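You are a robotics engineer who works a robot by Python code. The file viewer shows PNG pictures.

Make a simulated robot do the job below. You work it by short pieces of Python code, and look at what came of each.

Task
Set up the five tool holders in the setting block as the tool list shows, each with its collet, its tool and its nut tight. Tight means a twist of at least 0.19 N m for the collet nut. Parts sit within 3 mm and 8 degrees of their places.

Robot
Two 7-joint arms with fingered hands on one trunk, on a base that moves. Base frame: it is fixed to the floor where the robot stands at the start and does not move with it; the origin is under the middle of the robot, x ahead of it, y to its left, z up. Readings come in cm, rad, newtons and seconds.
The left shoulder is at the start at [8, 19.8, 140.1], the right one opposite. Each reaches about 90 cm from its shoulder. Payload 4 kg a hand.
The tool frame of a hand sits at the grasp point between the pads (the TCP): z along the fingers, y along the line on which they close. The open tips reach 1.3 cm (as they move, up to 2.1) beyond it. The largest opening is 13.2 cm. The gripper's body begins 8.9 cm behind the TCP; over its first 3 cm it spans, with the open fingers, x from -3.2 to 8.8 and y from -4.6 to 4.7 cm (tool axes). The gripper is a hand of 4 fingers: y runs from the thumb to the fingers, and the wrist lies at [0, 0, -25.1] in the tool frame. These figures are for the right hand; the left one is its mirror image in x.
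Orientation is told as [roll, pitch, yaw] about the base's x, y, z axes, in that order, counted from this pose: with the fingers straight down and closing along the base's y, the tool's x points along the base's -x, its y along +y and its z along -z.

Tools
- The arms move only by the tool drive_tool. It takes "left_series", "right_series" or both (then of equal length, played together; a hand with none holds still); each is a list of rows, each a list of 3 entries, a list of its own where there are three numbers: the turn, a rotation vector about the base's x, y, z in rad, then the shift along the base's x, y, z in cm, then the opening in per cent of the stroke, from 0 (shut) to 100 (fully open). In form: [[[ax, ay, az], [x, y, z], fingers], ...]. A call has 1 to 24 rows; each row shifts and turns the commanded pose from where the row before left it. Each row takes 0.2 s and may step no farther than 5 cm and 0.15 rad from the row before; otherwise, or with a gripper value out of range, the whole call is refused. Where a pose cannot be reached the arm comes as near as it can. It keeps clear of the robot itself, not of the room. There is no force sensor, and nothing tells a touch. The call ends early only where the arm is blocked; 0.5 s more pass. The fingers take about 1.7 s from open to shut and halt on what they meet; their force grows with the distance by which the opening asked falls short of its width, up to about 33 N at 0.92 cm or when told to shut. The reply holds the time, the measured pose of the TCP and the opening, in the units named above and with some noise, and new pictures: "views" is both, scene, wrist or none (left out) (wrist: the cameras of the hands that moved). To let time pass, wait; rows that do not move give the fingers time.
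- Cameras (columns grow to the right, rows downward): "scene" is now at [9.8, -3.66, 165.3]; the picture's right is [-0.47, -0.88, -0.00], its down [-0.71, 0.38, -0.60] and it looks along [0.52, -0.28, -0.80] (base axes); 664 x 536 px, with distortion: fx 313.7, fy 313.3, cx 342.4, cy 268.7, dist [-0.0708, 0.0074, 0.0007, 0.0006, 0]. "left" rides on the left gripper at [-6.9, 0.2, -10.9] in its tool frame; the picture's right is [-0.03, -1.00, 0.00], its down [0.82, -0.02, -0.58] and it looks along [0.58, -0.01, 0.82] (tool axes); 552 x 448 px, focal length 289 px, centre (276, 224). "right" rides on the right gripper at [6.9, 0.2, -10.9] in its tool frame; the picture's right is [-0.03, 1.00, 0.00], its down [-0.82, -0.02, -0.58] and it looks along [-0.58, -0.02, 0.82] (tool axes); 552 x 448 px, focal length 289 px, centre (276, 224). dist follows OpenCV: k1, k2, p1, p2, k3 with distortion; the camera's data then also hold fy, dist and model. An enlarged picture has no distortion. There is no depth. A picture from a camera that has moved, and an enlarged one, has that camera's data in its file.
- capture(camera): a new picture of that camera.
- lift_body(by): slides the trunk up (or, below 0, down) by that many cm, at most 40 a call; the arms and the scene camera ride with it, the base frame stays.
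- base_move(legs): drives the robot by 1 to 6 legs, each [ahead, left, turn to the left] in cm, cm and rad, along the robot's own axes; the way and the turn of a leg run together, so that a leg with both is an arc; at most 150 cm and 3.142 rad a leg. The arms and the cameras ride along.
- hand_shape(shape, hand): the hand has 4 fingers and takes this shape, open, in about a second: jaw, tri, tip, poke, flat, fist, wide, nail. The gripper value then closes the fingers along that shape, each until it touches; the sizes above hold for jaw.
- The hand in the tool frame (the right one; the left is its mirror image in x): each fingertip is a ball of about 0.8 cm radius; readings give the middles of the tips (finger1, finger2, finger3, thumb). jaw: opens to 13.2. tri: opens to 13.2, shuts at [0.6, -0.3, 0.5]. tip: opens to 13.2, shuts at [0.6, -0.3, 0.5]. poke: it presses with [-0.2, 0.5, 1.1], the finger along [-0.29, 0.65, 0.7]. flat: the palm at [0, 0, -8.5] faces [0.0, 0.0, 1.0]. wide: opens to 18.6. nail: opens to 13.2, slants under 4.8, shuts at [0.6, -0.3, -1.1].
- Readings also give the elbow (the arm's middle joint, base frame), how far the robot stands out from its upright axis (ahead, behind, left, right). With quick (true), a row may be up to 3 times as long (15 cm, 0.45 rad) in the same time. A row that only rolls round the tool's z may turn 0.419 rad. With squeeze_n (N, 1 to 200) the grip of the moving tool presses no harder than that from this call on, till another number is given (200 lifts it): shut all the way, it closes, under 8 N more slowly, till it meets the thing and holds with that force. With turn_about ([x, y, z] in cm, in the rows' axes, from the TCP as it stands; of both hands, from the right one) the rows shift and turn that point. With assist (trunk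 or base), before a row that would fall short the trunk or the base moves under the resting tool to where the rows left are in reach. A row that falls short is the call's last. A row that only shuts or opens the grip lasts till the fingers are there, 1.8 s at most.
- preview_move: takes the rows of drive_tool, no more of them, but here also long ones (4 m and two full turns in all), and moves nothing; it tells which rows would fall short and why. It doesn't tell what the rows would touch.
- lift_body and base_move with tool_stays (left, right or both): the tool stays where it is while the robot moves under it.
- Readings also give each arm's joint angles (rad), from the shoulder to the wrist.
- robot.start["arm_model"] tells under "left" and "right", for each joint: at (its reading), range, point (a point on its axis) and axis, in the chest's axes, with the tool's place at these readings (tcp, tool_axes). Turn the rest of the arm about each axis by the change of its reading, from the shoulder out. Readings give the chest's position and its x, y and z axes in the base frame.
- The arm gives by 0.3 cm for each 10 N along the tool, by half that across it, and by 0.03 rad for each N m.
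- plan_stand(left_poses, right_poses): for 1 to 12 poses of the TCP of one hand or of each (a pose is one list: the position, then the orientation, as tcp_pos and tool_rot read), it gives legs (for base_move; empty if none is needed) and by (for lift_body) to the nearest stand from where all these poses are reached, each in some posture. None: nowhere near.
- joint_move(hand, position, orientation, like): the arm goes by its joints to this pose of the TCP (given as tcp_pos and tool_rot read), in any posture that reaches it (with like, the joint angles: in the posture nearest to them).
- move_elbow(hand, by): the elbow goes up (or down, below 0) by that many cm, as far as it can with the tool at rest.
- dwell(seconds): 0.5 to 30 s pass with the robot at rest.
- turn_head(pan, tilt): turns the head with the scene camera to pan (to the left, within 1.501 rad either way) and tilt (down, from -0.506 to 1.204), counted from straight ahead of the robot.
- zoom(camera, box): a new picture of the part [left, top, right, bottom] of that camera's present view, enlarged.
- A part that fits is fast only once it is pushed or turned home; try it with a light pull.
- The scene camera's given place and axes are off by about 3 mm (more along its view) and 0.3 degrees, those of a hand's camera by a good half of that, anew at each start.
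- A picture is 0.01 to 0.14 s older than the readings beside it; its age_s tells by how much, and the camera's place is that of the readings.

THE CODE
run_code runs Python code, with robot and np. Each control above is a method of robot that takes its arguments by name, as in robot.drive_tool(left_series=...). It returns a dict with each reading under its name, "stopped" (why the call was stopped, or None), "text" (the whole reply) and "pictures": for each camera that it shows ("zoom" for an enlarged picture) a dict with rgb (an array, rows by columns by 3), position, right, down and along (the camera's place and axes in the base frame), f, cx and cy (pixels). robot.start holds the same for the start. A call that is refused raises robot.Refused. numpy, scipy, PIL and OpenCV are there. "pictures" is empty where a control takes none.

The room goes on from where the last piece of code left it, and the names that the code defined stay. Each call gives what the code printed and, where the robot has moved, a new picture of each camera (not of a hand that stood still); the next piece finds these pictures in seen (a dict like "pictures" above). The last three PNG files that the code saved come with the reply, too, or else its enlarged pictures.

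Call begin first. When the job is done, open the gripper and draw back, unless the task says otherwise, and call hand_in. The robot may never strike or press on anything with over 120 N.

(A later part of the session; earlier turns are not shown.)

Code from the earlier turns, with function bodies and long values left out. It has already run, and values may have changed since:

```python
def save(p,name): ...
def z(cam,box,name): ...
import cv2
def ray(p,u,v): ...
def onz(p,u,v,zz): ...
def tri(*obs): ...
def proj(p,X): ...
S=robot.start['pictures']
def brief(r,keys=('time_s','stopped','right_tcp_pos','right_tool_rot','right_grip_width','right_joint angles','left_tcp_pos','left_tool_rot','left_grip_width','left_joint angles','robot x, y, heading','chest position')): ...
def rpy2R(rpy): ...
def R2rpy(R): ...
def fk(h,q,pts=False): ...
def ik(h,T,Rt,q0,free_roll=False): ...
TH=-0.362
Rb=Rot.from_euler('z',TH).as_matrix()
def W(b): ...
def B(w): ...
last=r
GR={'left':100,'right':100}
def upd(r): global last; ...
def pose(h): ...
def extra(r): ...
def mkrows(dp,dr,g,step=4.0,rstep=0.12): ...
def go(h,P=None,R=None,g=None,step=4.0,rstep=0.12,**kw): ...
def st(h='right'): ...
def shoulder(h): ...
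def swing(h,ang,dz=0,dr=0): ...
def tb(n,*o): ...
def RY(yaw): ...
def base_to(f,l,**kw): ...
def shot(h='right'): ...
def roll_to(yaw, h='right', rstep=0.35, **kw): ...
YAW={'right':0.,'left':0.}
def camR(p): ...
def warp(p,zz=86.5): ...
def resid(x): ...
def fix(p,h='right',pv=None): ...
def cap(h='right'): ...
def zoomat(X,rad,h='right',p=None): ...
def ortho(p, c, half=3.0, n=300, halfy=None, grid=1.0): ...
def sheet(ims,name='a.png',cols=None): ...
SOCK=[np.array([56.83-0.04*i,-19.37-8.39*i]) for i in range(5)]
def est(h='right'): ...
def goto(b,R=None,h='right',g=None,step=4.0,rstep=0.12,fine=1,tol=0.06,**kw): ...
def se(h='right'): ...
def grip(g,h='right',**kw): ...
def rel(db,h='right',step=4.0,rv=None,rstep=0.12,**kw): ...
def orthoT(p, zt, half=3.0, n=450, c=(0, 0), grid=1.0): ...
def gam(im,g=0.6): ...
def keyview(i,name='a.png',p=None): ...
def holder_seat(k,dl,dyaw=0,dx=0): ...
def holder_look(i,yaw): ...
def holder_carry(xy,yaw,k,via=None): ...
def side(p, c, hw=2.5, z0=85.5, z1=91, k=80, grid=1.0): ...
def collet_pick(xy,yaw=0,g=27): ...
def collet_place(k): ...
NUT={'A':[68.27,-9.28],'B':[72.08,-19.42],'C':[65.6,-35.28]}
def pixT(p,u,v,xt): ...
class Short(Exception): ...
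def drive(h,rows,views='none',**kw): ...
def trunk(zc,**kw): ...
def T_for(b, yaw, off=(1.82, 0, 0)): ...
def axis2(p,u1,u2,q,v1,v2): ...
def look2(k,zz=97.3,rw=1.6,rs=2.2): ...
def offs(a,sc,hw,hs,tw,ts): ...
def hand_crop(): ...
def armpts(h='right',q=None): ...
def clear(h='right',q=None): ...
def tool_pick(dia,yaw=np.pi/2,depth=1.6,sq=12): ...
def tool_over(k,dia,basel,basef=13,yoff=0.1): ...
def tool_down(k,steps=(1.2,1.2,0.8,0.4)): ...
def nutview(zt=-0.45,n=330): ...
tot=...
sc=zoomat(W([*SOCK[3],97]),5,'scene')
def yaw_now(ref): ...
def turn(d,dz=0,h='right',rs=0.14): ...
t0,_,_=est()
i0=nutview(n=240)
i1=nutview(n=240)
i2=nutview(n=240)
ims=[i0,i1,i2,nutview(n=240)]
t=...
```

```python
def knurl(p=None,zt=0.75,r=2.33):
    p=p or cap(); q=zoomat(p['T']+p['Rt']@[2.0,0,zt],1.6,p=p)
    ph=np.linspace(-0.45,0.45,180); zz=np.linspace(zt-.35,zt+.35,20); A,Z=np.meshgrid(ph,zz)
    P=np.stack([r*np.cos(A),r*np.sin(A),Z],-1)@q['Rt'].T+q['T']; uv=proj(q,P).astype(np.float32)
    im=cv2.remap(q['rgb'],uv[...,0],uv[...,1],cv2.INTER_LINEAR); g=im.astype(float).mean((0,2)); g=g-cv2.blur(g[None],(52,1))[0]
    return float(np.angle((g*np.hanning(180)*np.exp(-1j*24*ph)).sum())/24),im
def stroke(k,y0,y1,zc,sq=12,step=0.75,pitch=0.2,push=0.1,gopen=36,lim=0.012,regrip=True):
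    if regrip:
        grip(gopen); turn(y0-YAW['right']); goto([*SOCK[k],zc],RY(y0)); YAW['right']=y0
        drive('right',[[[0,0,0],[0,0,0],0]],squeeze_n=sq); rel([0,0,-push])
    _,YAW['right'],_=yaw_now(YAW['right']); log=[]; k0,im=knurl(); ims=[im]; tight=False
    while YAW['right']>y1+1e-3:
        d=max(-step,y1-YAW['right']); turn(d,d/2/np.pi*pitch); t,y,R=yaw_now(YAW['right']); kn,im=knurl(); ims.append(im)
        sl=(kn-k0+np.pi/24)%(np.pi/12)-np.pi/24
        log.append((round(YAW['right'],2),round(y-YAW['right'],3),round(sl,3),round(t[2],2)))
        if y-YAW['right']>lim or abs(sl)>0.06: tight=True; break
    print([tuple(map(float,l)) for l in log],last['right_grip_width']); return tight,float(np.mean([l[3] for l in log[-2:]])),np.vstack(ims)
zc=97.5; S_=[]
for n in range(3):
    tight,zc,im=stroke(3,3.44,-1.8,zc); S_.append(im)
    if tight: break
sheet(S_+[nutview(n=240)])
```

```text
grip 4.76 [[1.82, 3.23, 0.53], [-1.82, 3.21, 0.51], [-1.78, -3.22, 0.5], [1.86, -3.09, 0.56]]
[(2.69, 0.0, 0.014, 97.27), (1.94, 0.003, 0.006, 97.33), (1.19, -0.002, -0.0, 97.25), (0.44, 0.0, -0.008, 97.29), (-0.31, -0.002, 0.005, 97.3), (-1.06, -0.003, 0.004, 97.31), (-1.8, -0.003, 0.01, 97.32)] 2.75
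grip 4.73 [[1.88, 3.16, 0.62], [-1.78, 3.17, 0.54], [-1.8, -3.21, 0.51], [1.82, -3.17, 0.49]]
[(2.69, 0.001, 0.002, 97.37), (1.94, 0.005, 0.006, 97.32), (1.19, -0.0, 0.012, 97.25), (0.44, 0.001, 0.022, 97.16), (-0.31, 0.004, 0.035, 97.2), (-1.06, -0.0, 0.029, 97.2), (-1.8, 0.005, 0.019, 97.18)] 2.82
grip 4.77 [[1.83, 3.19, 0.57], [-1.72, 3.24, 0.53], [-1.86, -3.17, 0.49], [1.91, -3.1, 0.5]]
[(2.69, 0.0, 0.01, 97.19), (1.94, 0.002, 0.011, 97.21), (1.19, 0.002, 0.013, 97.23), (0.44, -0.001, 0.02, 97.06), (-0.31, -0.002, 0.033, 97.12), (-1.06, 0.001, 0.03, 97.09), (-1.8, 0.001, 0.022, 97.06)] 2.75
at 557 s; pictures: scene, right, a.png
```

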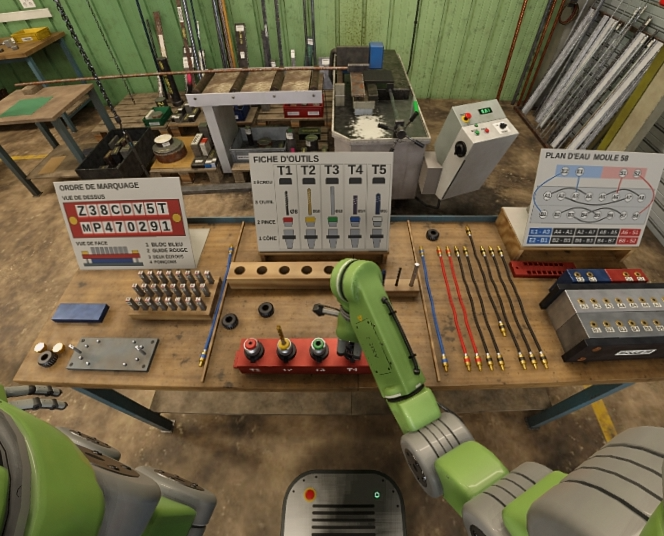

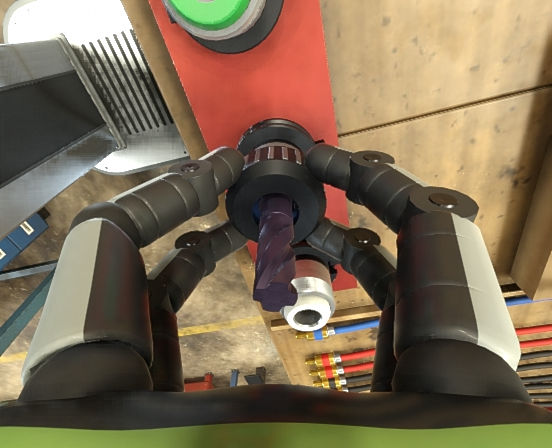

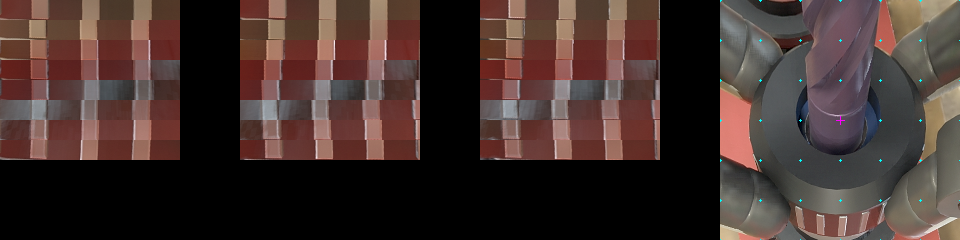

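```python
S_=[]; zc=97.2
for n in range(3):
    tight,zc,im=stroke(3,3.44,-1.8,zc,pitch=0.15,push=0.05); S_.append(im)
    if tight: break
sheet(S_+[nutview(n=240)])
```

```text
grip 4.76 [[1.87, 3.25, 0.64], [-1.79, 3.2, 0.51], [-1.85, -3.27, 0.47], [1.76, -3.19, 0.53]]
[(2.68, 0.007, 0.009, 97.13), (1.93, 0.005, 0.001, 96.95), (1.18, 0.013, 0.019, 97.05)] 2.8
at 574 s; pictures: scene, right, a.png
```

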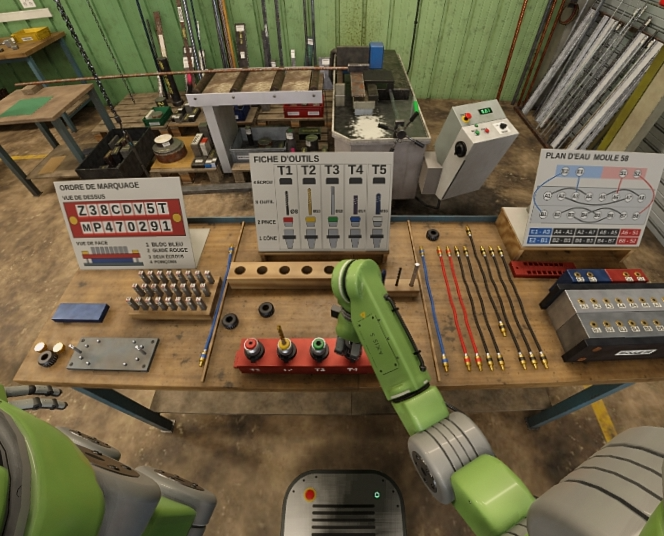

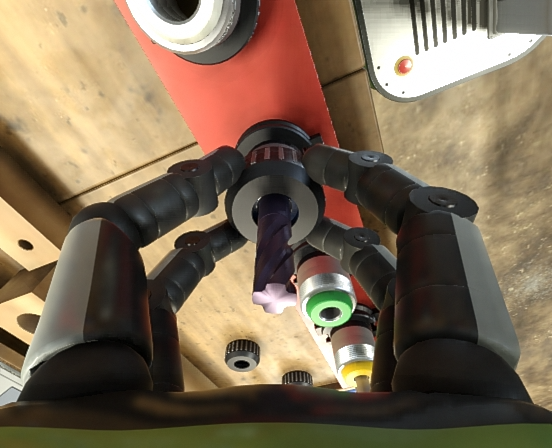

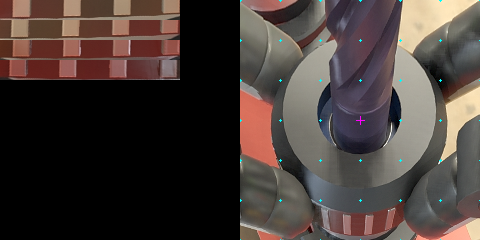

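```python
def fine_turn(n,d=-0.08,lim=0.03):
    k0,im=knurl(); ims=[im]; kp=k0; tot=0
    for i in range(n):
        turn(d,0); t,y,R=yaw_now(YAW['right']); kn,im=knurl(); ims.append(im); tot+=(kn-kp+np.pi/24)%(np.pi/12)-np.pi/24; kp=kn
        print(round(YAW['right'],2),'lag',round(y-YAW['right'],3),'slip',round(tot,3),B(t),last['right_joint angles'][6],last['right_grip_width'])
        if y-YAW['right']>lim or abs(tot)>0.15: break
    return np.vstack(ims)
im=fine_turn(10); sheet([im,nutview(n=240)]); print(last['right_fingertips'])
```

```text
1.1 lag 0.013 slip 0.008 [ 56.685 -44.661  97.086] -0.033 2.79
1.02 lag 0.017 slip 0.015 [ 56.635 -44.677  97.088] 0.037 2.79
0.94 lag 0.019 slip 0.023 [ 56.647 -44.731  97.171] 0.108 2.79
0.86 lag 0.017 slip 0.019 [ 56.711 -44.62   97.082] 0.183 2.74
0.78 lag 0.016 slip 0.024 [ 56.717 -44.718  97.057] 0.255 2.77
0.7 lag 0.02 slip 0.034 [ 56.74  -44.703  97.13 ] 0.33 2.77
0.62 lag 0.025 slip 0.046 [ 56.697 -44.696  97.075] 0.4 2.78
0.54 lag 0.024 slip 0.057 [ 56.617 -44.615  97.057] 0.478 2.78
0.46 lag 0.024 slip 0.067 [ 56.666 -44.656  97.122] 0.555 2.79
0.38 lag 0.025 slip 0.07 [ 56.689 -44.63   97.082] 0.62 2.79
[[1.88, 1.86, 0.51], [-1.73, 2.11, 0.38], [-1.78, -2.04, 0.49], [1.85, -2.02, 0.47]]
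at 581 s; pictures: scene, right, a.png
```

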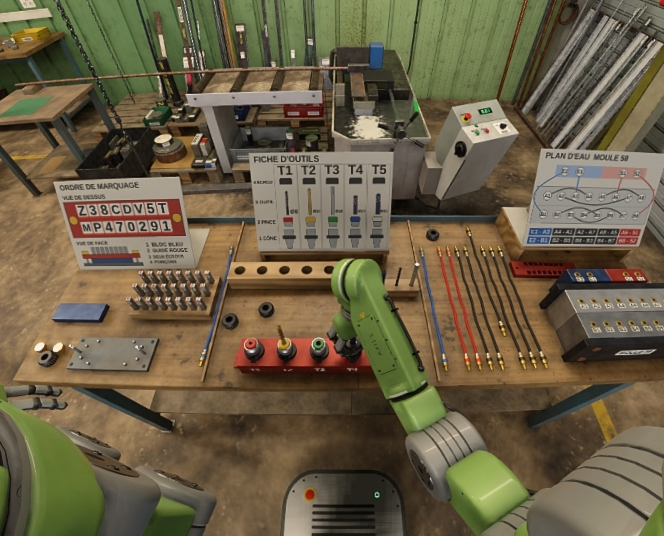

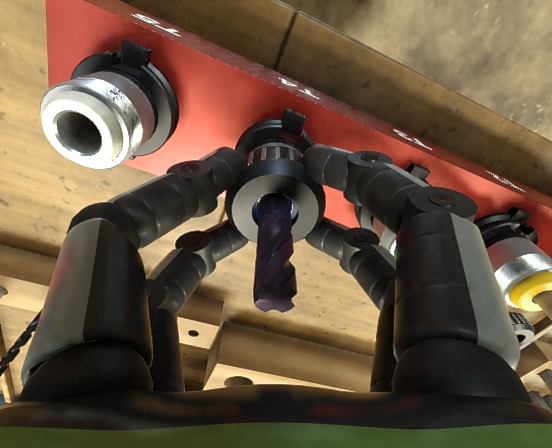

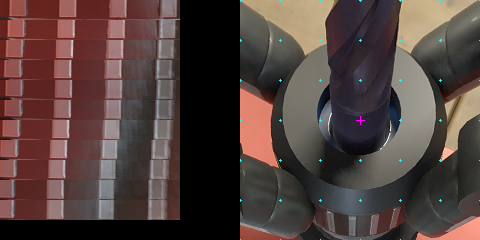

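```python
t,y0,R=yaw_now(YAW['right']); j0=last['right_joint angles']
grip(36); t,y1,R=yaw_now(YAW['right']); print('spring back',y0-y1,np.array(last['right_joint angles'])-j0,'lag now',y1-YAW['right'])
p=cap(); q=zoomat(p['T'],3.5,p=p); a=gam(orthoT(q,-0.55,3,400),0.7)
rel([0,0,9],step=1.5); p=se()
sc=zoomat(W([*SOCK[3],97]),5,'scene'); 
sheet([a,side(sc,SOCK[3],3,90,104,40)]); save(sc,'b.png')
```

```text
grip 4.76 [[1.82, 3.18, 0.45], [-1.86, 3.17, 0.55], [-1.89, -3.21, 0.47], [1.74, -3.09, 0.47]]
spring back 0.016719443344125007 [ 0.003  0.    -0.001  0.005  0.     0.     0.015] lag now 0.00820491470768936
right t 585.1 B [ 56.686 -44.819 106.063] rpyB [0.006 0.006 0.389] w 4.76 q [-0.44, -0.333, 1.365, 0.965, 2.025, 2.674, 0.485]
at 585 s; pictures: scene, right, a.png, b.png
```

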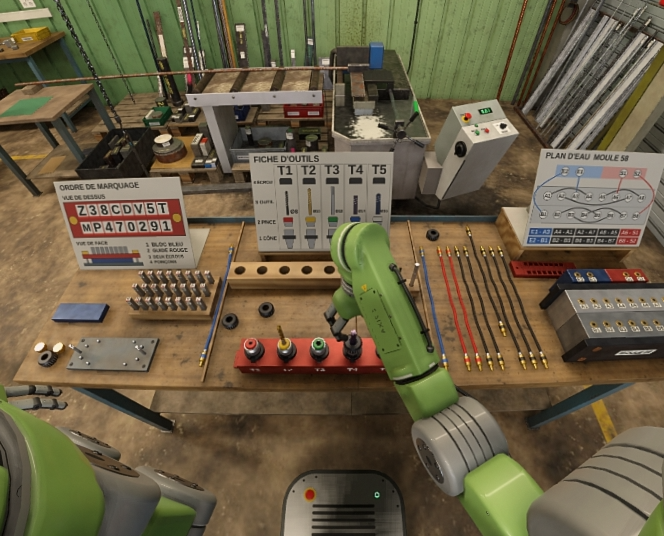

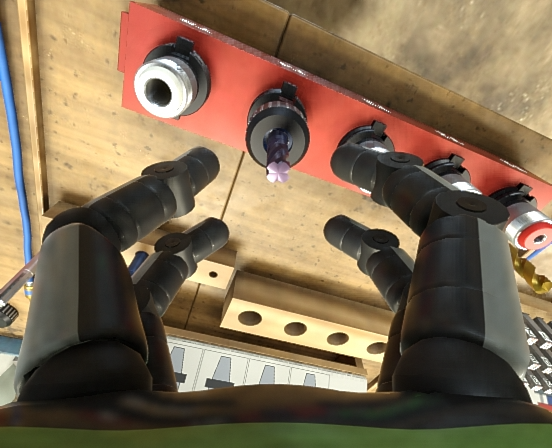

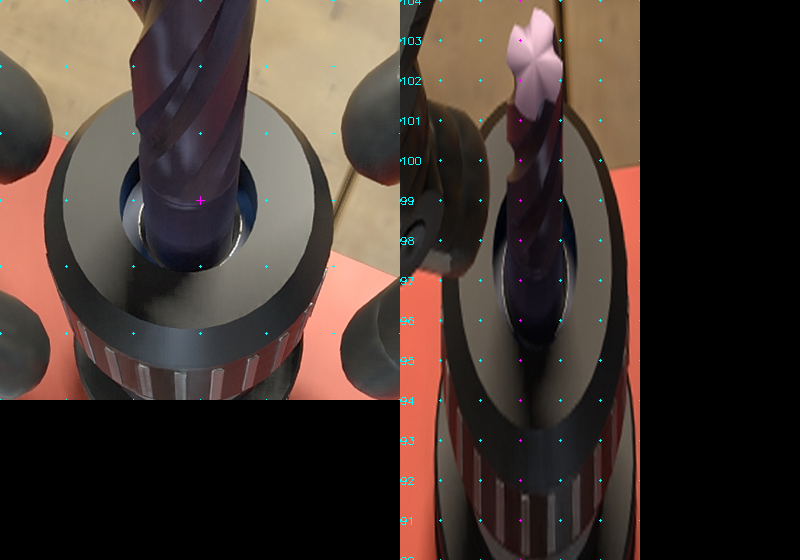

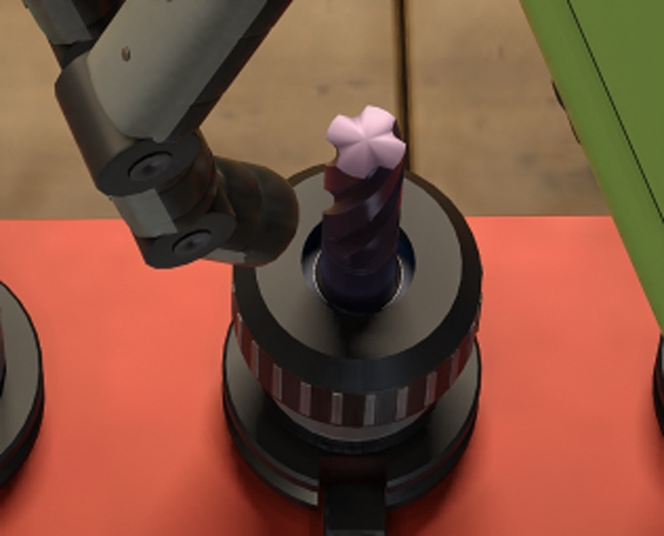

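```python
goto([68,-45,108.5],RY(1.5),fine=0); goto([68,-45,108.5],RY(np.pi),fine=0)
base_to(13,-25)
goto([*SOCK[1],108.8],RY(np.pi),fine=0); p=se()
q=zoomat(W([*SOCK[1],104]),3.5,p=p); a=ortho(q,[*SOCK[1],105.6],2,300,grid=.5)
goto([*SOCK[1],99],RY(np.pi),step=2)
t0,_,_=est(); tot=0
for i in range(10):
    rel([0,0,-0.3],step=0.15); tot+=0.3; t,R,_=est(); lag=t[2]-(t0[2]-tot); print(round(tot,2),B(t),'lag',round(lag,2))
    if lag>0.25: break
save(cap(),'b.png')
rel([0,0,2],step=1); rel([0,0,10.3],step=2.5); p=se()
q=zoomat(W([*SOCK[1],104]),3.5,p=p); sheet([a,ortho(q,[*SOCK[1],105.6],2,300,grid=.5)])
```

```text
base [ 12.856 -25.393   0.   ] -0.016000000000000014 142.7
right t 595.6 B [ 56.802 -27.834 109.027] rpyB [-0.002  0.    -3.141] w 4.76 q [-0.445, -0.389, 1.682, 0.728, 1.981, 2.716, -2.3]
0.3 [ 57.031 -27.788  98.517] lag -0.18
0.6 [ 56.918 -27.745  98.309] lag -0.08
0.9 [ 57.02  -27.719  98.016] lag -0.08
1.2 [ 57.094 -27.733  97.677] lag -0.12
1.5 [ 57.007 -27.661  97.292] lag -0.2
1.8 [ 57.077 -27.708  97.015] lag -0.18
2.1 [ 56.979 -27.797  96.807] lag -0.09
2.4 [ 57.003 -27.679  96.693] lag 0.1
2.7 [ 57.101 -27.612  96.617] lag 0.32
right t 607.4 B [ 56.946 -27.772 108.454] rpyB [0.003 0.004 3.139] w 4.76 q [-0.452, -0.384, 1.621, 0.771, 2.005, 2.679, -2.265]
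at 607 s; pictures: scene, right, left, b.png, a.png
```

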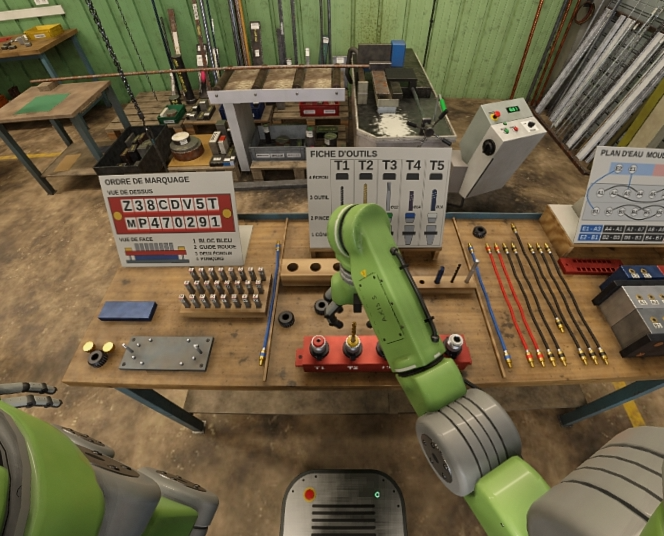

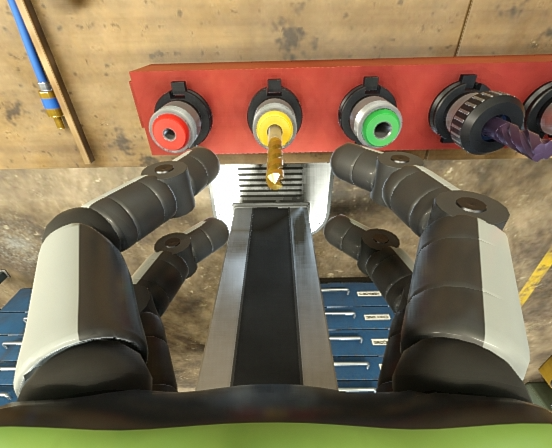

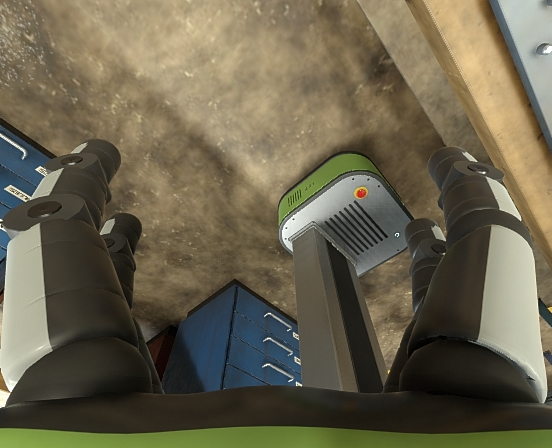

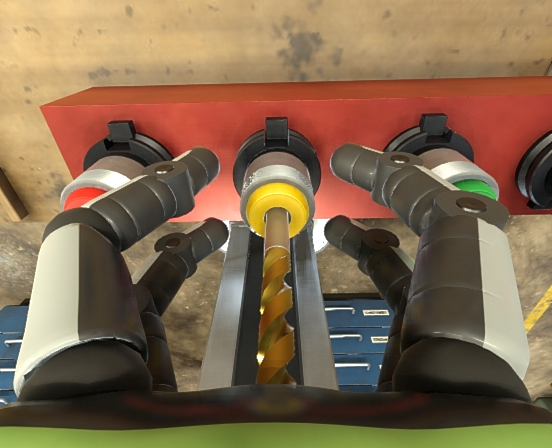

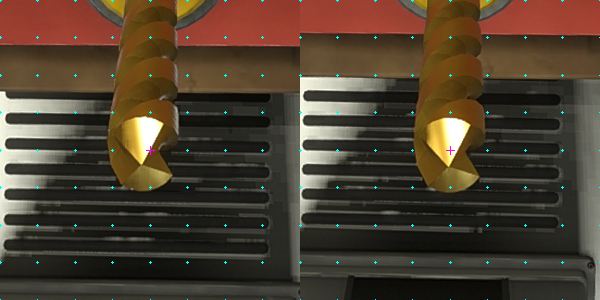

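```python
def nut_pick(xy,yaw=np.pi,zt=88.15,g=40):
    goto([*xy,97],RY(yaw),g=g,fine=0,step=3); c=clear(); print(c)
    assert min(c[0].values())>12
    goto([*xy,91.5],RY(yaw),step=2); p=se(); c=clear(); print(c)
    assert min(c[0].values())>10.5
    q=zoomat(W([*xy,87.5]),3.5,p=p); a=gam(orthoT(q,p['T'][2]-88.4,n=330),.7)
    goto([*xy,zt],RY(yaw),step=1.2); p=se(); print(clear())
    drive('right',[[[0,0,0],[0,0,0],0]],squeeze_n=12); upd(robot.dwell(seconds=0.5))
    rel([0,0,2.4],step=0.8); p=se(); print(last['right_fingertips'])
    return [a,nutview(-0.25)]
goto([*NUT['B'],108],RY(np.pi),fine=0,g=40)
ims=nut_pick(NUT['B'])
rel([0,0,18.5],step=2.5); ims.append(nutview(-0.25)); sheet(ims)
```

```text
({2: 17.2, 4: 26.3}, array([ 44.2, -32.9, 123.5]))
right t 611.7 B [ 72.083 -19.474  91.48 ] rpyB [-0.003  0.001  3.14 ] w 5.28 q [-0.469, 0.702, 0.288, 0.508, 2.581, 1.801, -1.677]
({2: 14.0, 4: 24.6}, array([ 44.7, -32.7, 122.6]))
right t 613.9 B [ 71.999 -19.473  88.042] rpyB [ 0.009 -0.     3.14 ] w 5.28 q [-0.473, 0.826, 0.11, 0.424, 2.648, 1.627, -1.595]
({2: 12.6, 4: 24.3}, array([ 45.7, -32.1, 123.2]))
right t 617.0 B [ 71.938 -19.508  90.52 ] rpyB [0.007 0.001 3.141] w 2.86 q [-0.473, 0.728, 0.246, 0.487, 2.59, 1.761, -1.655]
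[[1.84, 2.18, 0.51], [-1.86, 2.01, 0.44], [-1.78, -1.94, 0.56], [1.86, -2.24, 0.48]]
at 619 s; pictures: scene, right, a.png
```

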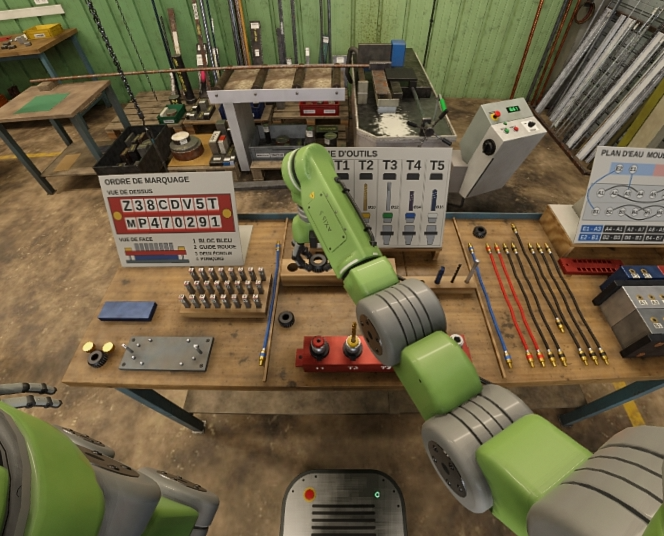

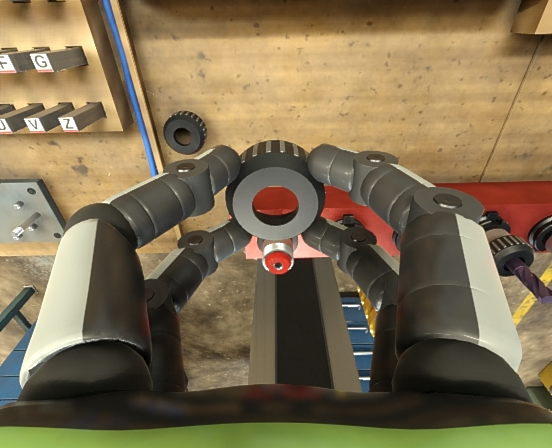

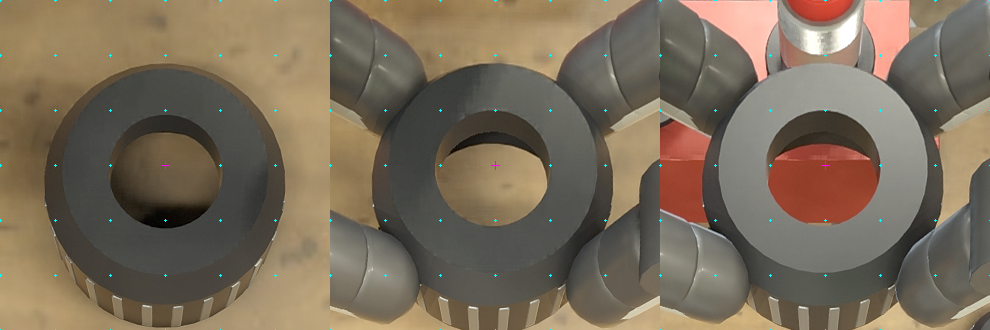

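```python
def nut_on(k,ztop,yaw=np.pi,zt=-0.25):
    ims=[]
    goto([*SOCK[k],ztop+2.9],RY(yaw),step=3); p=se()
    goto([*SOCK[k],ztop-0.9],RY(yaw),step=0.8,fine=0); ims.append(nutview(zt,240))
    goto([*SOCK[k],99.0],RY(yaw),step=1.0); p=se(); ims.append(nutview(zt,240))
    rel([0,0,-0.4],step=0.2)
    t0,_,_=est(); tot=0
    for i in range(6):
        rel([0,0,-0.25],step=0.15); tot+=0.25; t,R,_=est(); lag=t[2]-(t0[2]-tot); print(round(tot,2),B(t),'lag',round(lag,2))
        if lag>0.25: break
    ims.append(nutview(zt,240)); return ims,t[2]
ims,zc=nut_on(1,105.9)
if 97.7<zc<98.25:
    tight,zc,im=stroke(1,None,-1.8,zc,pitch=0.15,regrip=False,lim=0.015); ims+=[im,nutview(-0.25,240)]
sheet(ims)
```

```text
right t 622.3 B [ 56.822 -27.918 108.847] rpyB [-0.001 -0.001  3.14 ] w 2.95 q [-0.447, -0.384, 1.63, 0.785, 1.955, 2.745, -2.325]
right t 627.1 B [ 56.779 -27.712  98.937] rpyB [ 0.002 -0.002  3.14 ] w 2.96 q [-0.454, -0.333, 1.213, 1.028, 2.19, 2.456, -2.08]
0.25 [ 56.632 -27.801  98.259] lag -0.01
0.5 [ 56.532 -27.683  97.951] lag -0.07
0.75 [ 56.634 -27.71   97.91 ] lag 0.14
1.0 [ 56.708 -27.83   97.927] lag 0.41
[(2.39, 0.003, 0.018, 97.94), (1.64, 0.008, 0.021, 97.89), (0.89, 0.006, 0.032, 97.8), (0.14, 0.005, 0.037, 97.86), (-0.61, 0.002, 0.04, 97.79), (-1.36, 0.004, 0.038, 97.81), (-1.8, 0.002, 0.036, 97.82)] 3.07
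at 643 s; pictures: scene, right, a.png
```

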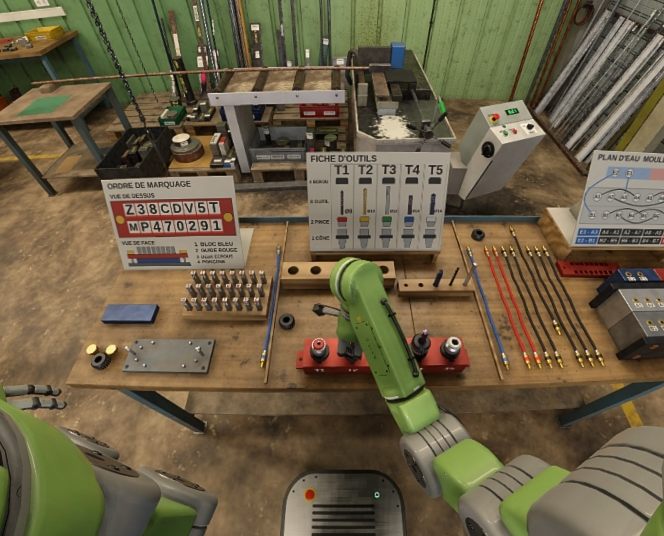

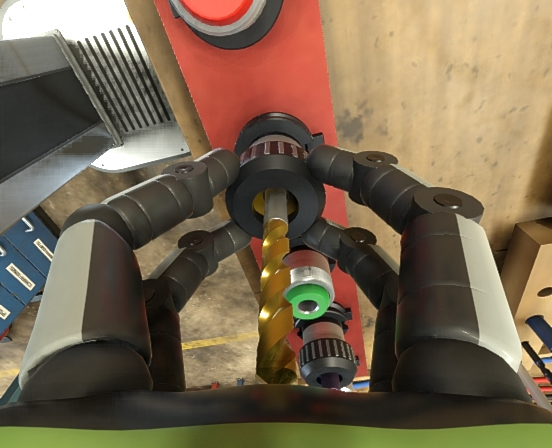

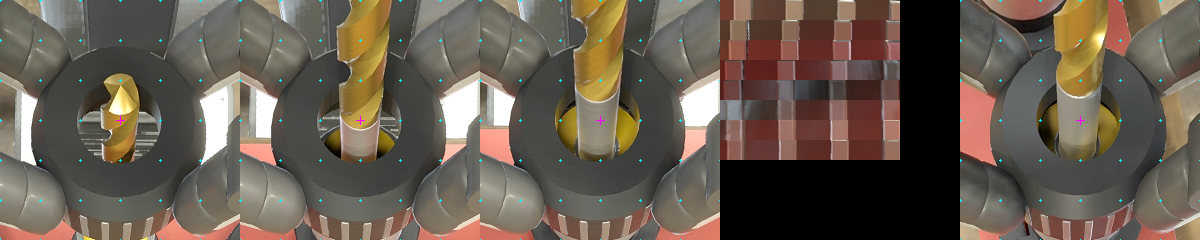

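```python
def run_down(k,turned,y0=3.44,y1=-1.8,dtop=0.3,nmax=6,sq=12,zmin=97.1):
    S_=[]
    for n in range(nmax):
        zc=max(zmin,98.25-turned/2/np.pi*0.15-dtop)
        tight,_,im=stroke(k,y0,y1,zc,pitch=0.15,push=0.05,sq=sq,lim=0.013); S_.append(im); turned+=y0-YAW['right']; print('turned',round(turned,1))
        if tight: break
    sheet(S_+[nutview(-dtop,240)]); return turned
turned=run_down(1,4.94)
```

```text
grip 4.75 [[1.78, 3.22, 0.53], [-1.81, 3.22, 0.53], [-1.77, -3.2, 0.54], [1.83, -3.22, 0.57]]
[(2.69, 0.001, 0.021, 97.7), (1.94, -0.003, 0.019, 97.76), (1.19, -0.007, 0.021, 97.76), (0.44, -0.002, 0.022, 97.78), (-0.31, -0.003, 0.029, 97.62), (-1.06, -0.003, 0.027, 97.66), (-1.8, -0.003, 0.026, 97.67)] 2.75
turned 10.2
grip 4.69 [[1.77, 3.09, 0.49], [-1.77, 3.09, 0.5], [-1.86, -3.14, 0.51], [1.88, -3.2, 0.61]]
[(2.69, -0.004, -0.011, 97.67), (1.94, -0.001, -0.011, 97.48), (1.19, 0.0, -0.01, 97.53), (0.44, -0.003, -0.003, 97.53), (-0.31, 0.003, 0.003, 97.65), (-1.06, -0.003, -0.0, 97.46), (-1.8, 0.001, 0.005, 97.66)] 2.54
turned 15.4
grip 4.88 [[1.82, 3.24, 0.44], [-1.83, 3.18, 0.44], [-1.82, -3.16, 0.51], [1.92, -3.23, 0.49]]
[(2.69, -0.004, 0.016, 97.51), (1.94, -0.004, 0.017, 97.48), (1.19, -0.004, 0.02, 97.5), (0.44, -0.002, 0.024, 97.56), (-0.31, -0.003, 0.032, 97.41), (-1.06, -0.003, 0.038, 97.54), (-1.8, 0.002, 0.038, 97.46)] 2.83
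turned 20.7
grip 4.83 [[1.77, 3.13, 0.5], [-1.79, 3.3, 0.43], [-1.79, -3.19, 0.47], [1.79, -3.16, 0.58]]
[(2.69, -0.002, -0.009, 97.31), (1.94, -0.005, -0.008, 97.33), (1.19, -0.001, -0.008, 97.41), (0.44, -0.001, -0.011, 97.29), (-0.31, -0.002, -0.006, 97.37), (-1.06, 0.001, -0.015, 97.4), (-1.8, 0.025, 0.108, 97.35)] 2.94
turned 25.9
at 743 s; pictures: scene, right, a.png
```

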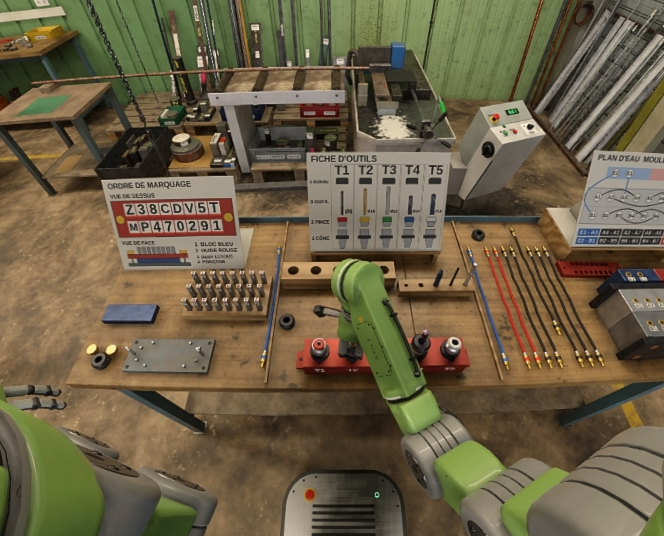

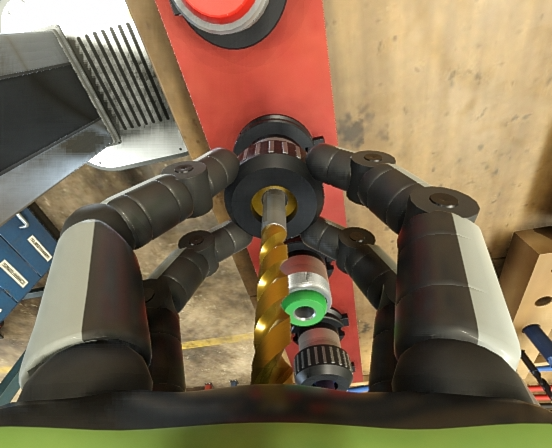

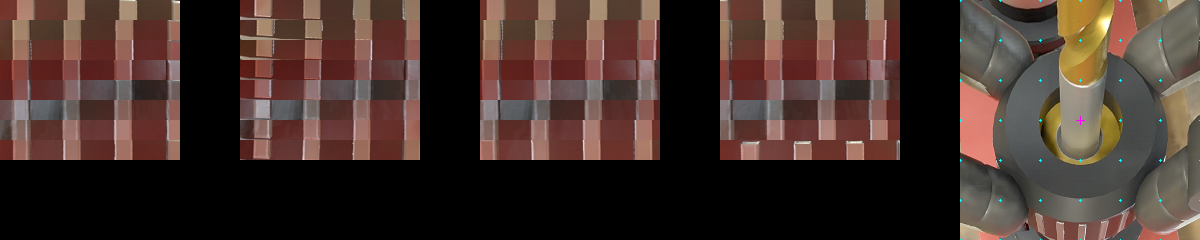

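```python
def verify(k,y0=1.2,zc=97.25,sq=14,n=10,lim=0.028):
    t,ya,R=yaw_now(YAW['right']); grip(36); t,yb,R=yaw_now(YAW['right']); print('spring back',round(ya-yb,3))
    turn(y0-YAW['right']); goto([*SOCK[k],zc],RY(y0)); YAW['right']=y0
    a=nutview(-(97.55-zc),240)
    drive('right',[[[0,0,0],[0,0,0],0]],squeeze_n=sq); turn(-0.01); _,YAW['right'],_=yaw_now(YAW['right'])
    im=fine_turn(n,-0.06,lim); b=nutview(-(97.55-zc),240)
    t,ya,R=yaw_now(YAW['right']); j0=last['right_joint angles'][6]; grip(36); t,yb,R=yaw_now(YAW['right']); print('spring back',round(ya-yb,3),round(last['right_joint angles'][6]-j0,3))
    sheet([a,im,b,nutview(-(97.55-zc),240)])
verify(1)
```

```text
grip 4.84 [[1.81, 3.2, 0.47], [-1.81, 3.24, 0.56], [-1.81, -3.17, 0.5], [1.85, -3.11, 0.44]]
spring back 0.024
1.13 lag 0.004 slip 0.048 [ 56.822 -27.892  97.269] -0.073 2.87
1.07 lag 0.013 slip 0.106 [ 56.834 -27.823  97.105] -0.023 2.87
1.01 lag 0.024 slip 0.155 [ 56.764 -27.847  97.14 ] 0.023 2.87
grip 4.88 [[1.87, 3.17, 0.53], [-1.8, 3.06, 0.54], [-1.76, -3.13, 0.54], [1.86, -3.16, 0.44]]
spring back 0.029 0.024
at 755 s; pictures: scene, right, a.png
```

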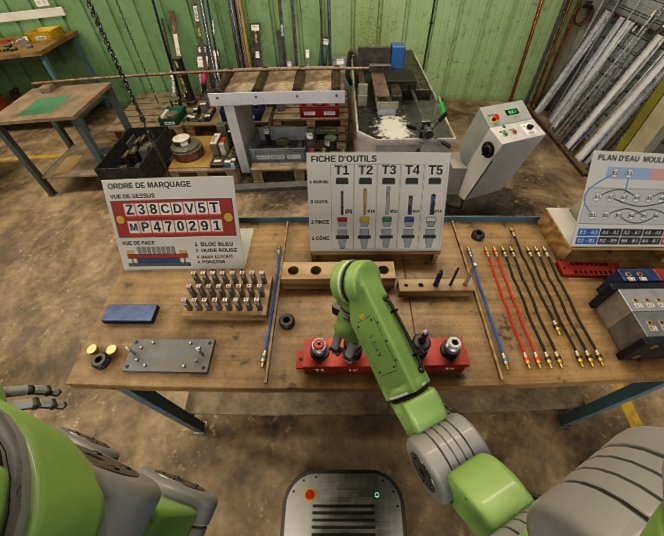

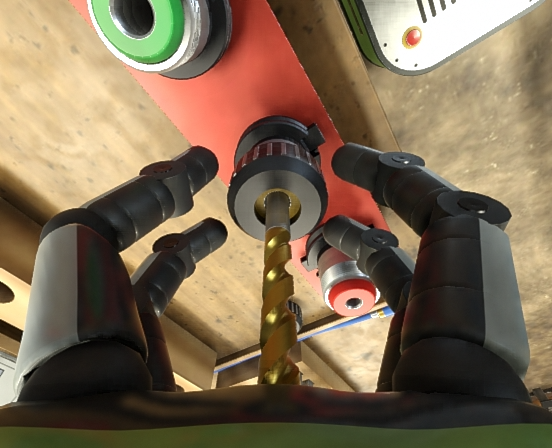

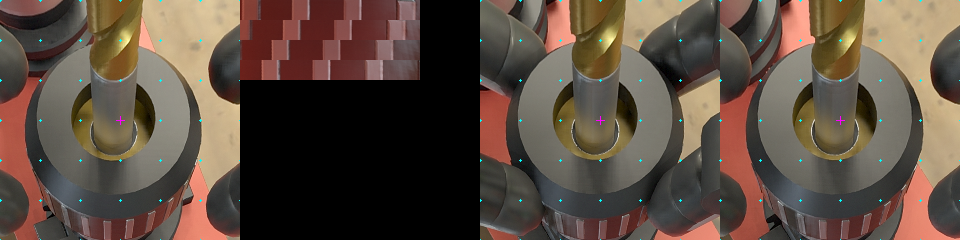

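```python
rel([0,0,11.8],step=2); p=se()
goto([68,-36,108.5],RY(0.6),fine=0); goto([68,-45,106],RY(0),fine=0)
far=W([103.3,-76,88.1])
r=robot.plan_stand(right_poses=[[*map(float,far),0,0,TH],[*map(float,far+[0,0,8]),0,0,TH]]); print(r['text'])
r=upd(robot.turn_head(pan=-0.35,tilt=1.0)); s1=r['pictures']['scene']; save(s1,'a.png')
```

```text
right t 757.1 B [ 56.928 -27.85  109.051] rpyB [-0.001  0.004  1.007] w 4.91 q [-0.45, -0.342, 1.471, 0.918, 1.892, 2.81, -0.25]
legs: [[15.0, -45.0, 0.0], [0.0, 0.0, 1.047]]
by: -20.0
at 761 s; pictures: scene, right, a.png
```

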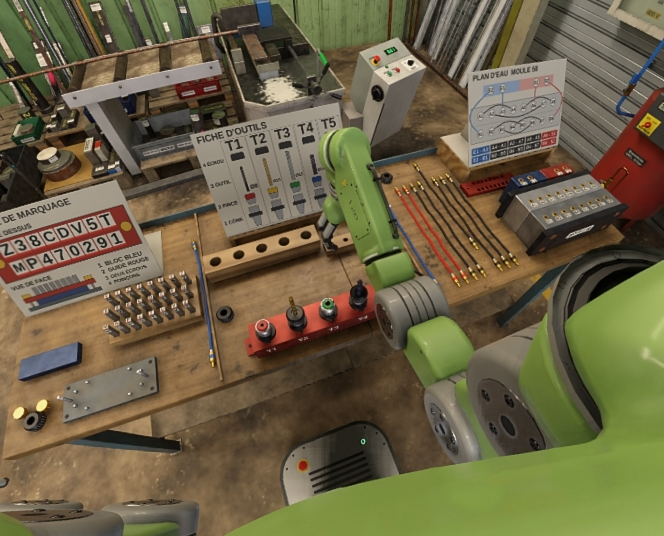

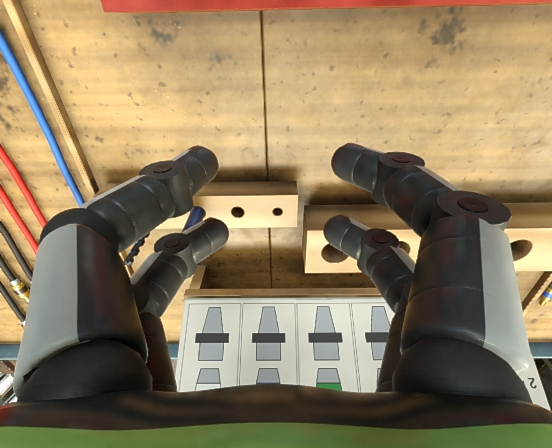

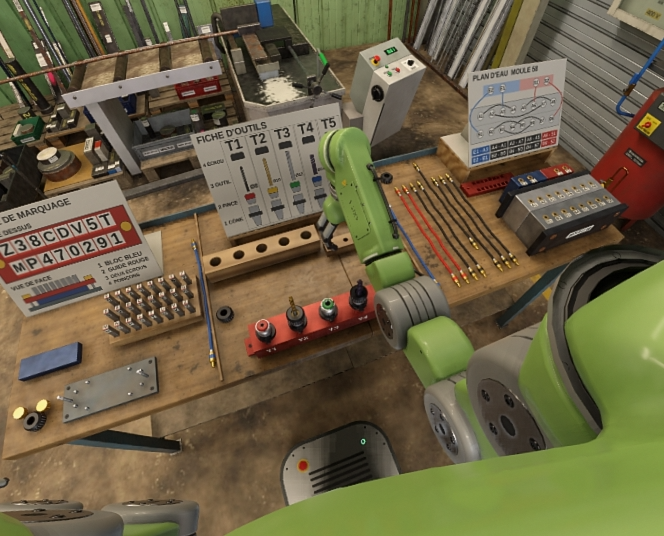

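```python
g1=z('scene',[90,370,290,480],'a.png')
lp=robot.capture(camera='left')['pictures']['left']; save(lp,'b.png')
for zz in (0,10,20,30):
    print(zz,[B(onz(s1,u,v,zz)).round(1) for u,v in ((183,448),(200,412),(300,388),(400,366))],[B(onz(S['right'],u,v,zz)).round(1) for u,v in ((200,77),(20,20),(400,150))])
print(B(lp['position']))
```

```text
0 [array([54.6, 42.1,  0. ]), array([68.3, 31.7,  0. ]), array([ 62.3, -19.4,   0. ]), array([ 54.2, -72.6,   0. ])] [array([ 62.1, -49.3,   0. ]), array([  64.7, -104.9,    0. ]), array([61.9, 29.9,  0. ])]
10 [array([52.7, 38. , 10. ]), array([65.6, 28.2, 10. ]), array([ 59.9, -19.8,  10. ]), array([ 52.3, -69.9,  10. ])] [array([ 60. , -47.5,  10. ]), array([ 62.3, -98. ,  10. ]), array([59.7, 24.4, 10. ])]
20 [array([50.8, 33.9, 20. ]), array([62.9, 24.6, 20. ]), array([ 57.6, -20.3,  20. ]), array([ 50.4, -67.2,  20. ])] [array([ 57.8, -45.8,  20. ]), array([ 59.9, -91.2,  20. ]), array([57.6, 18.9, 20. ])]
30 [array([48.9, 29.7, 30. ]), array([60.1, 21.1, 30. ]), array([ 55.2, -20.8,  30. ]), array([ 48.5, -64.5,  30. ])] [array([ 55.6, -44. ,  30. ]), array([ 57.5, -84.4,  30. ]), array([55.5, 13.4, 30. ])]
[ 40.676  44.841 114.76 ]
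at 761 s; pictures: a.png, b.png
```

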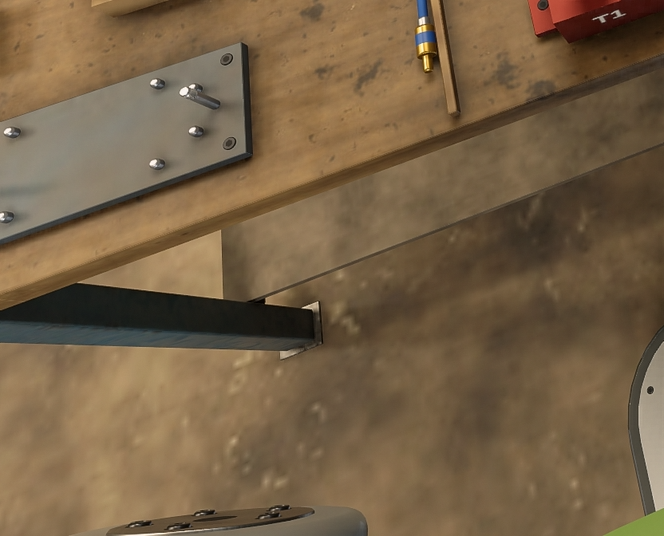

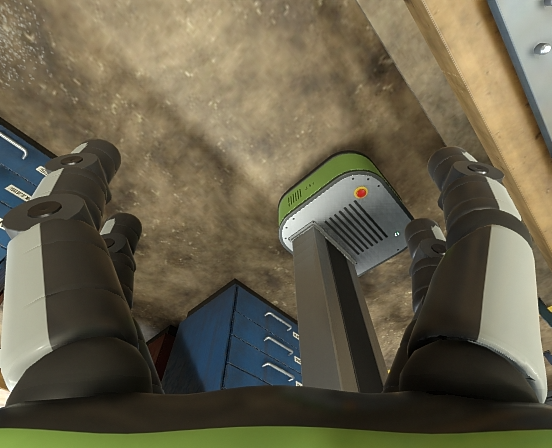

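```python
print([B(onz(lp,u,v,0)).round(0) for u,v in ((235,280),(292,318),(175,325),(48,152))])
c=robot.start['pictures']['left']; print([B(onz(c,u,v,0)).round(0) for u,v in ((318,290),(357,302),(388,298))])
print(last['stands out']); st('left')
r=upd(robot.turn_head(pan=-1.0,tilt=0.6)); save(r['pictures']['scene'],'a.png')
```

```text
[array([-59., -26.,   0.]), array([-59., -74.,   0.]), array([-119.,  -27.,    0.]), array([-60.,  78.,   0.])]
[array([-49., -48.,   0.]), array([-50., -74.,   0.]), array([-40., -88.,   0.])]
[61.3, 27.5, 72.8, 27.5]
left t 761.3 B [ 35.783  39.802 103.89 ] rpyB [0.003 0.002 0.784] w 13.21 q [1.272, 0.031, 1.098, 0.773, 2.196, 2.445, -2.986]
at 763 s; pictures: scene, a.png
```

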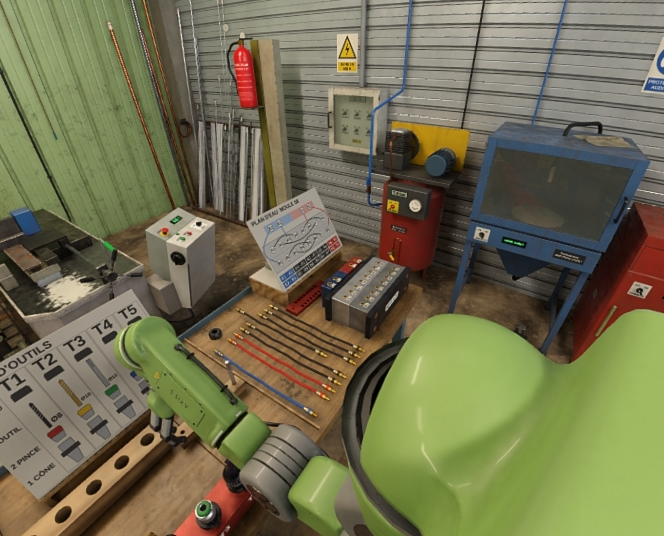

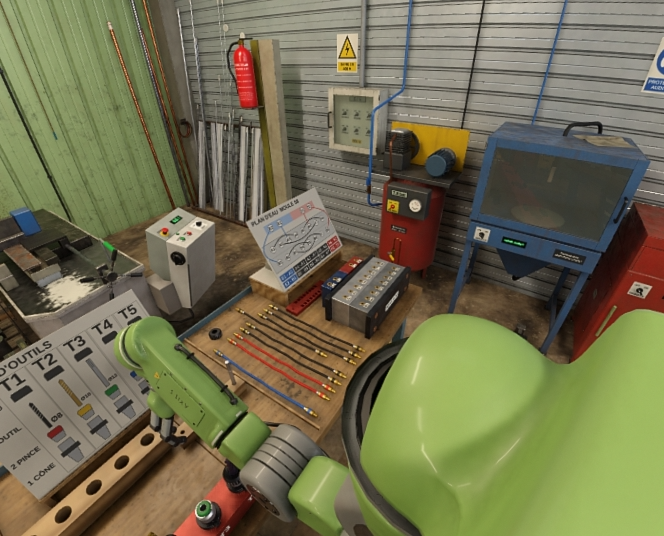

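```python
swing('left',-0.35,dz=-3,dr=-15); st('left'); print(last['stands out'])
goto([72,-45,106],RY(0),fine=0)
base_to(16,-56); st('left'); se()
r=upd(robot.turn_head(pan=-0.3,tilt=0.9))
```

```text
left t 764.9 B [ 40.925  20.096 100.72 ] rpyB [ 0.002 -0.001  0.435] w 13.21 q [0.929, -0.764, 1.464, 1.161, 2.258, 2.361, -2.932]
[61.3, 27.5, 54.3, 27.5]
base [ 16.008 -55.797   0.   ] -0.014000000000000012 142.76
left t 768.7 B [ 44.26  -10.678 100.71 ] rpyB [0.005 0.004 0.437] w 13.21 q [0.925, -0.768, 1.477, 1.164, 2.236, 2.388, -2.95]
right t 768.7 B [ 75.096 -75.903 106.023] rpyB [ 0.007 -0.003  0.002] w 4.91 q [-0.009, 0.284, 0.857, 0.822, 2.115, 2.562, 0.532]
at 770 s; pictures: scene, right, left
```

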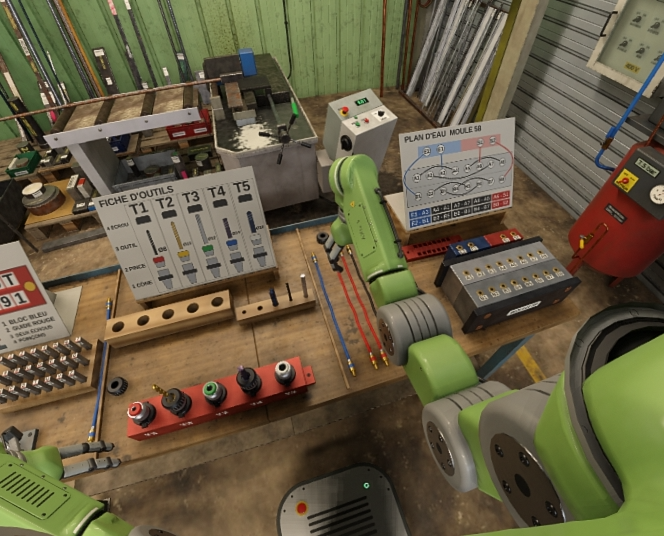

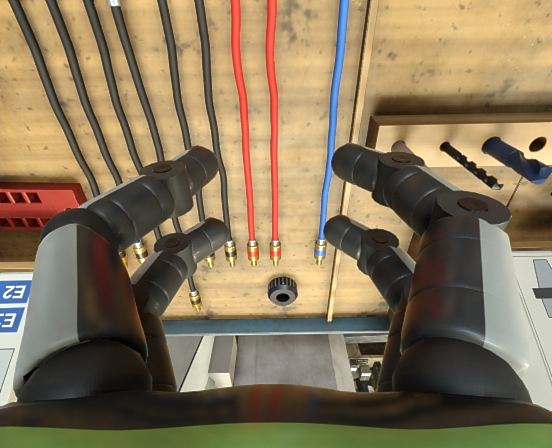

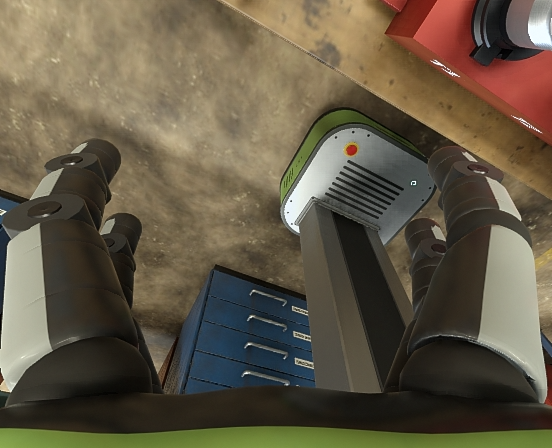

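```python
def base_turn(hb,**kw):
    hd=last['robot x, y, heading'][2]; r=upd(robot.base_move(legs=[[0,0,float(hb+TH-hd)]],**kw)); extra(r); x,y,hd=r['robot x, y, heading']; print('base',B([x,y,0]),hd-TH); return r
base_turn(0.8,tool_stays='right'); se()
base_to(16,-84,tool_stays='right'); se(); st('left')
base_turn(np.pi/2,tool_stays='right'); se(); st('left'); print(last['stands out'])
```

```text
base [ 15.932 -55.879   0.   ] 0.7909999999999999
right t 777.1 B [ 74.911 -76.179 105.986] rpyB [ 0.004 -0.009 -0.002] w 4.91 q [1.1, -0.262, 1.288, 1.002, 1.983, 2.721, 0.101]
base [ 15.447 -83.768   0.   ] 0.792 142.87
right t 783.3 B [ 74.58  -75.933 106.03 ] rpyB [ 0.004 -0.008 -0.002] w 4.91 q [0.407, -0.143, 1.114, 1.107, 1.827, 2.88, 0.644]
left t 783.3 B [  2.499 -32.266 100.74 ] rpyB [0.005 0.002 1.242] w 13.21 q [0.923, -0.764, 1.475, 1.161, 2.236, 2.388, -2.946]
base [ 15.163 -83.78    0.   ] 1.573
right t 790.0 B [ 74.458 -75.775 105.968] rpyB [ 0.002 -0.009  0.008] w 4.91 q [1.581, -0.335, 1.283, 1.114, 1.881, 2.826, 0.298]
left t 790.0 B [-30.09  -56.615 100.75 ] rpyB [0.005 0.005 2.027] w 13.21 q [0.923, -0.764, 1.475, 1.161, 2.236, 2.388, -2.946]
[36.4, 27.5, 54.2, 64.2]
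at 790 s; pictures: scene, right, left
```

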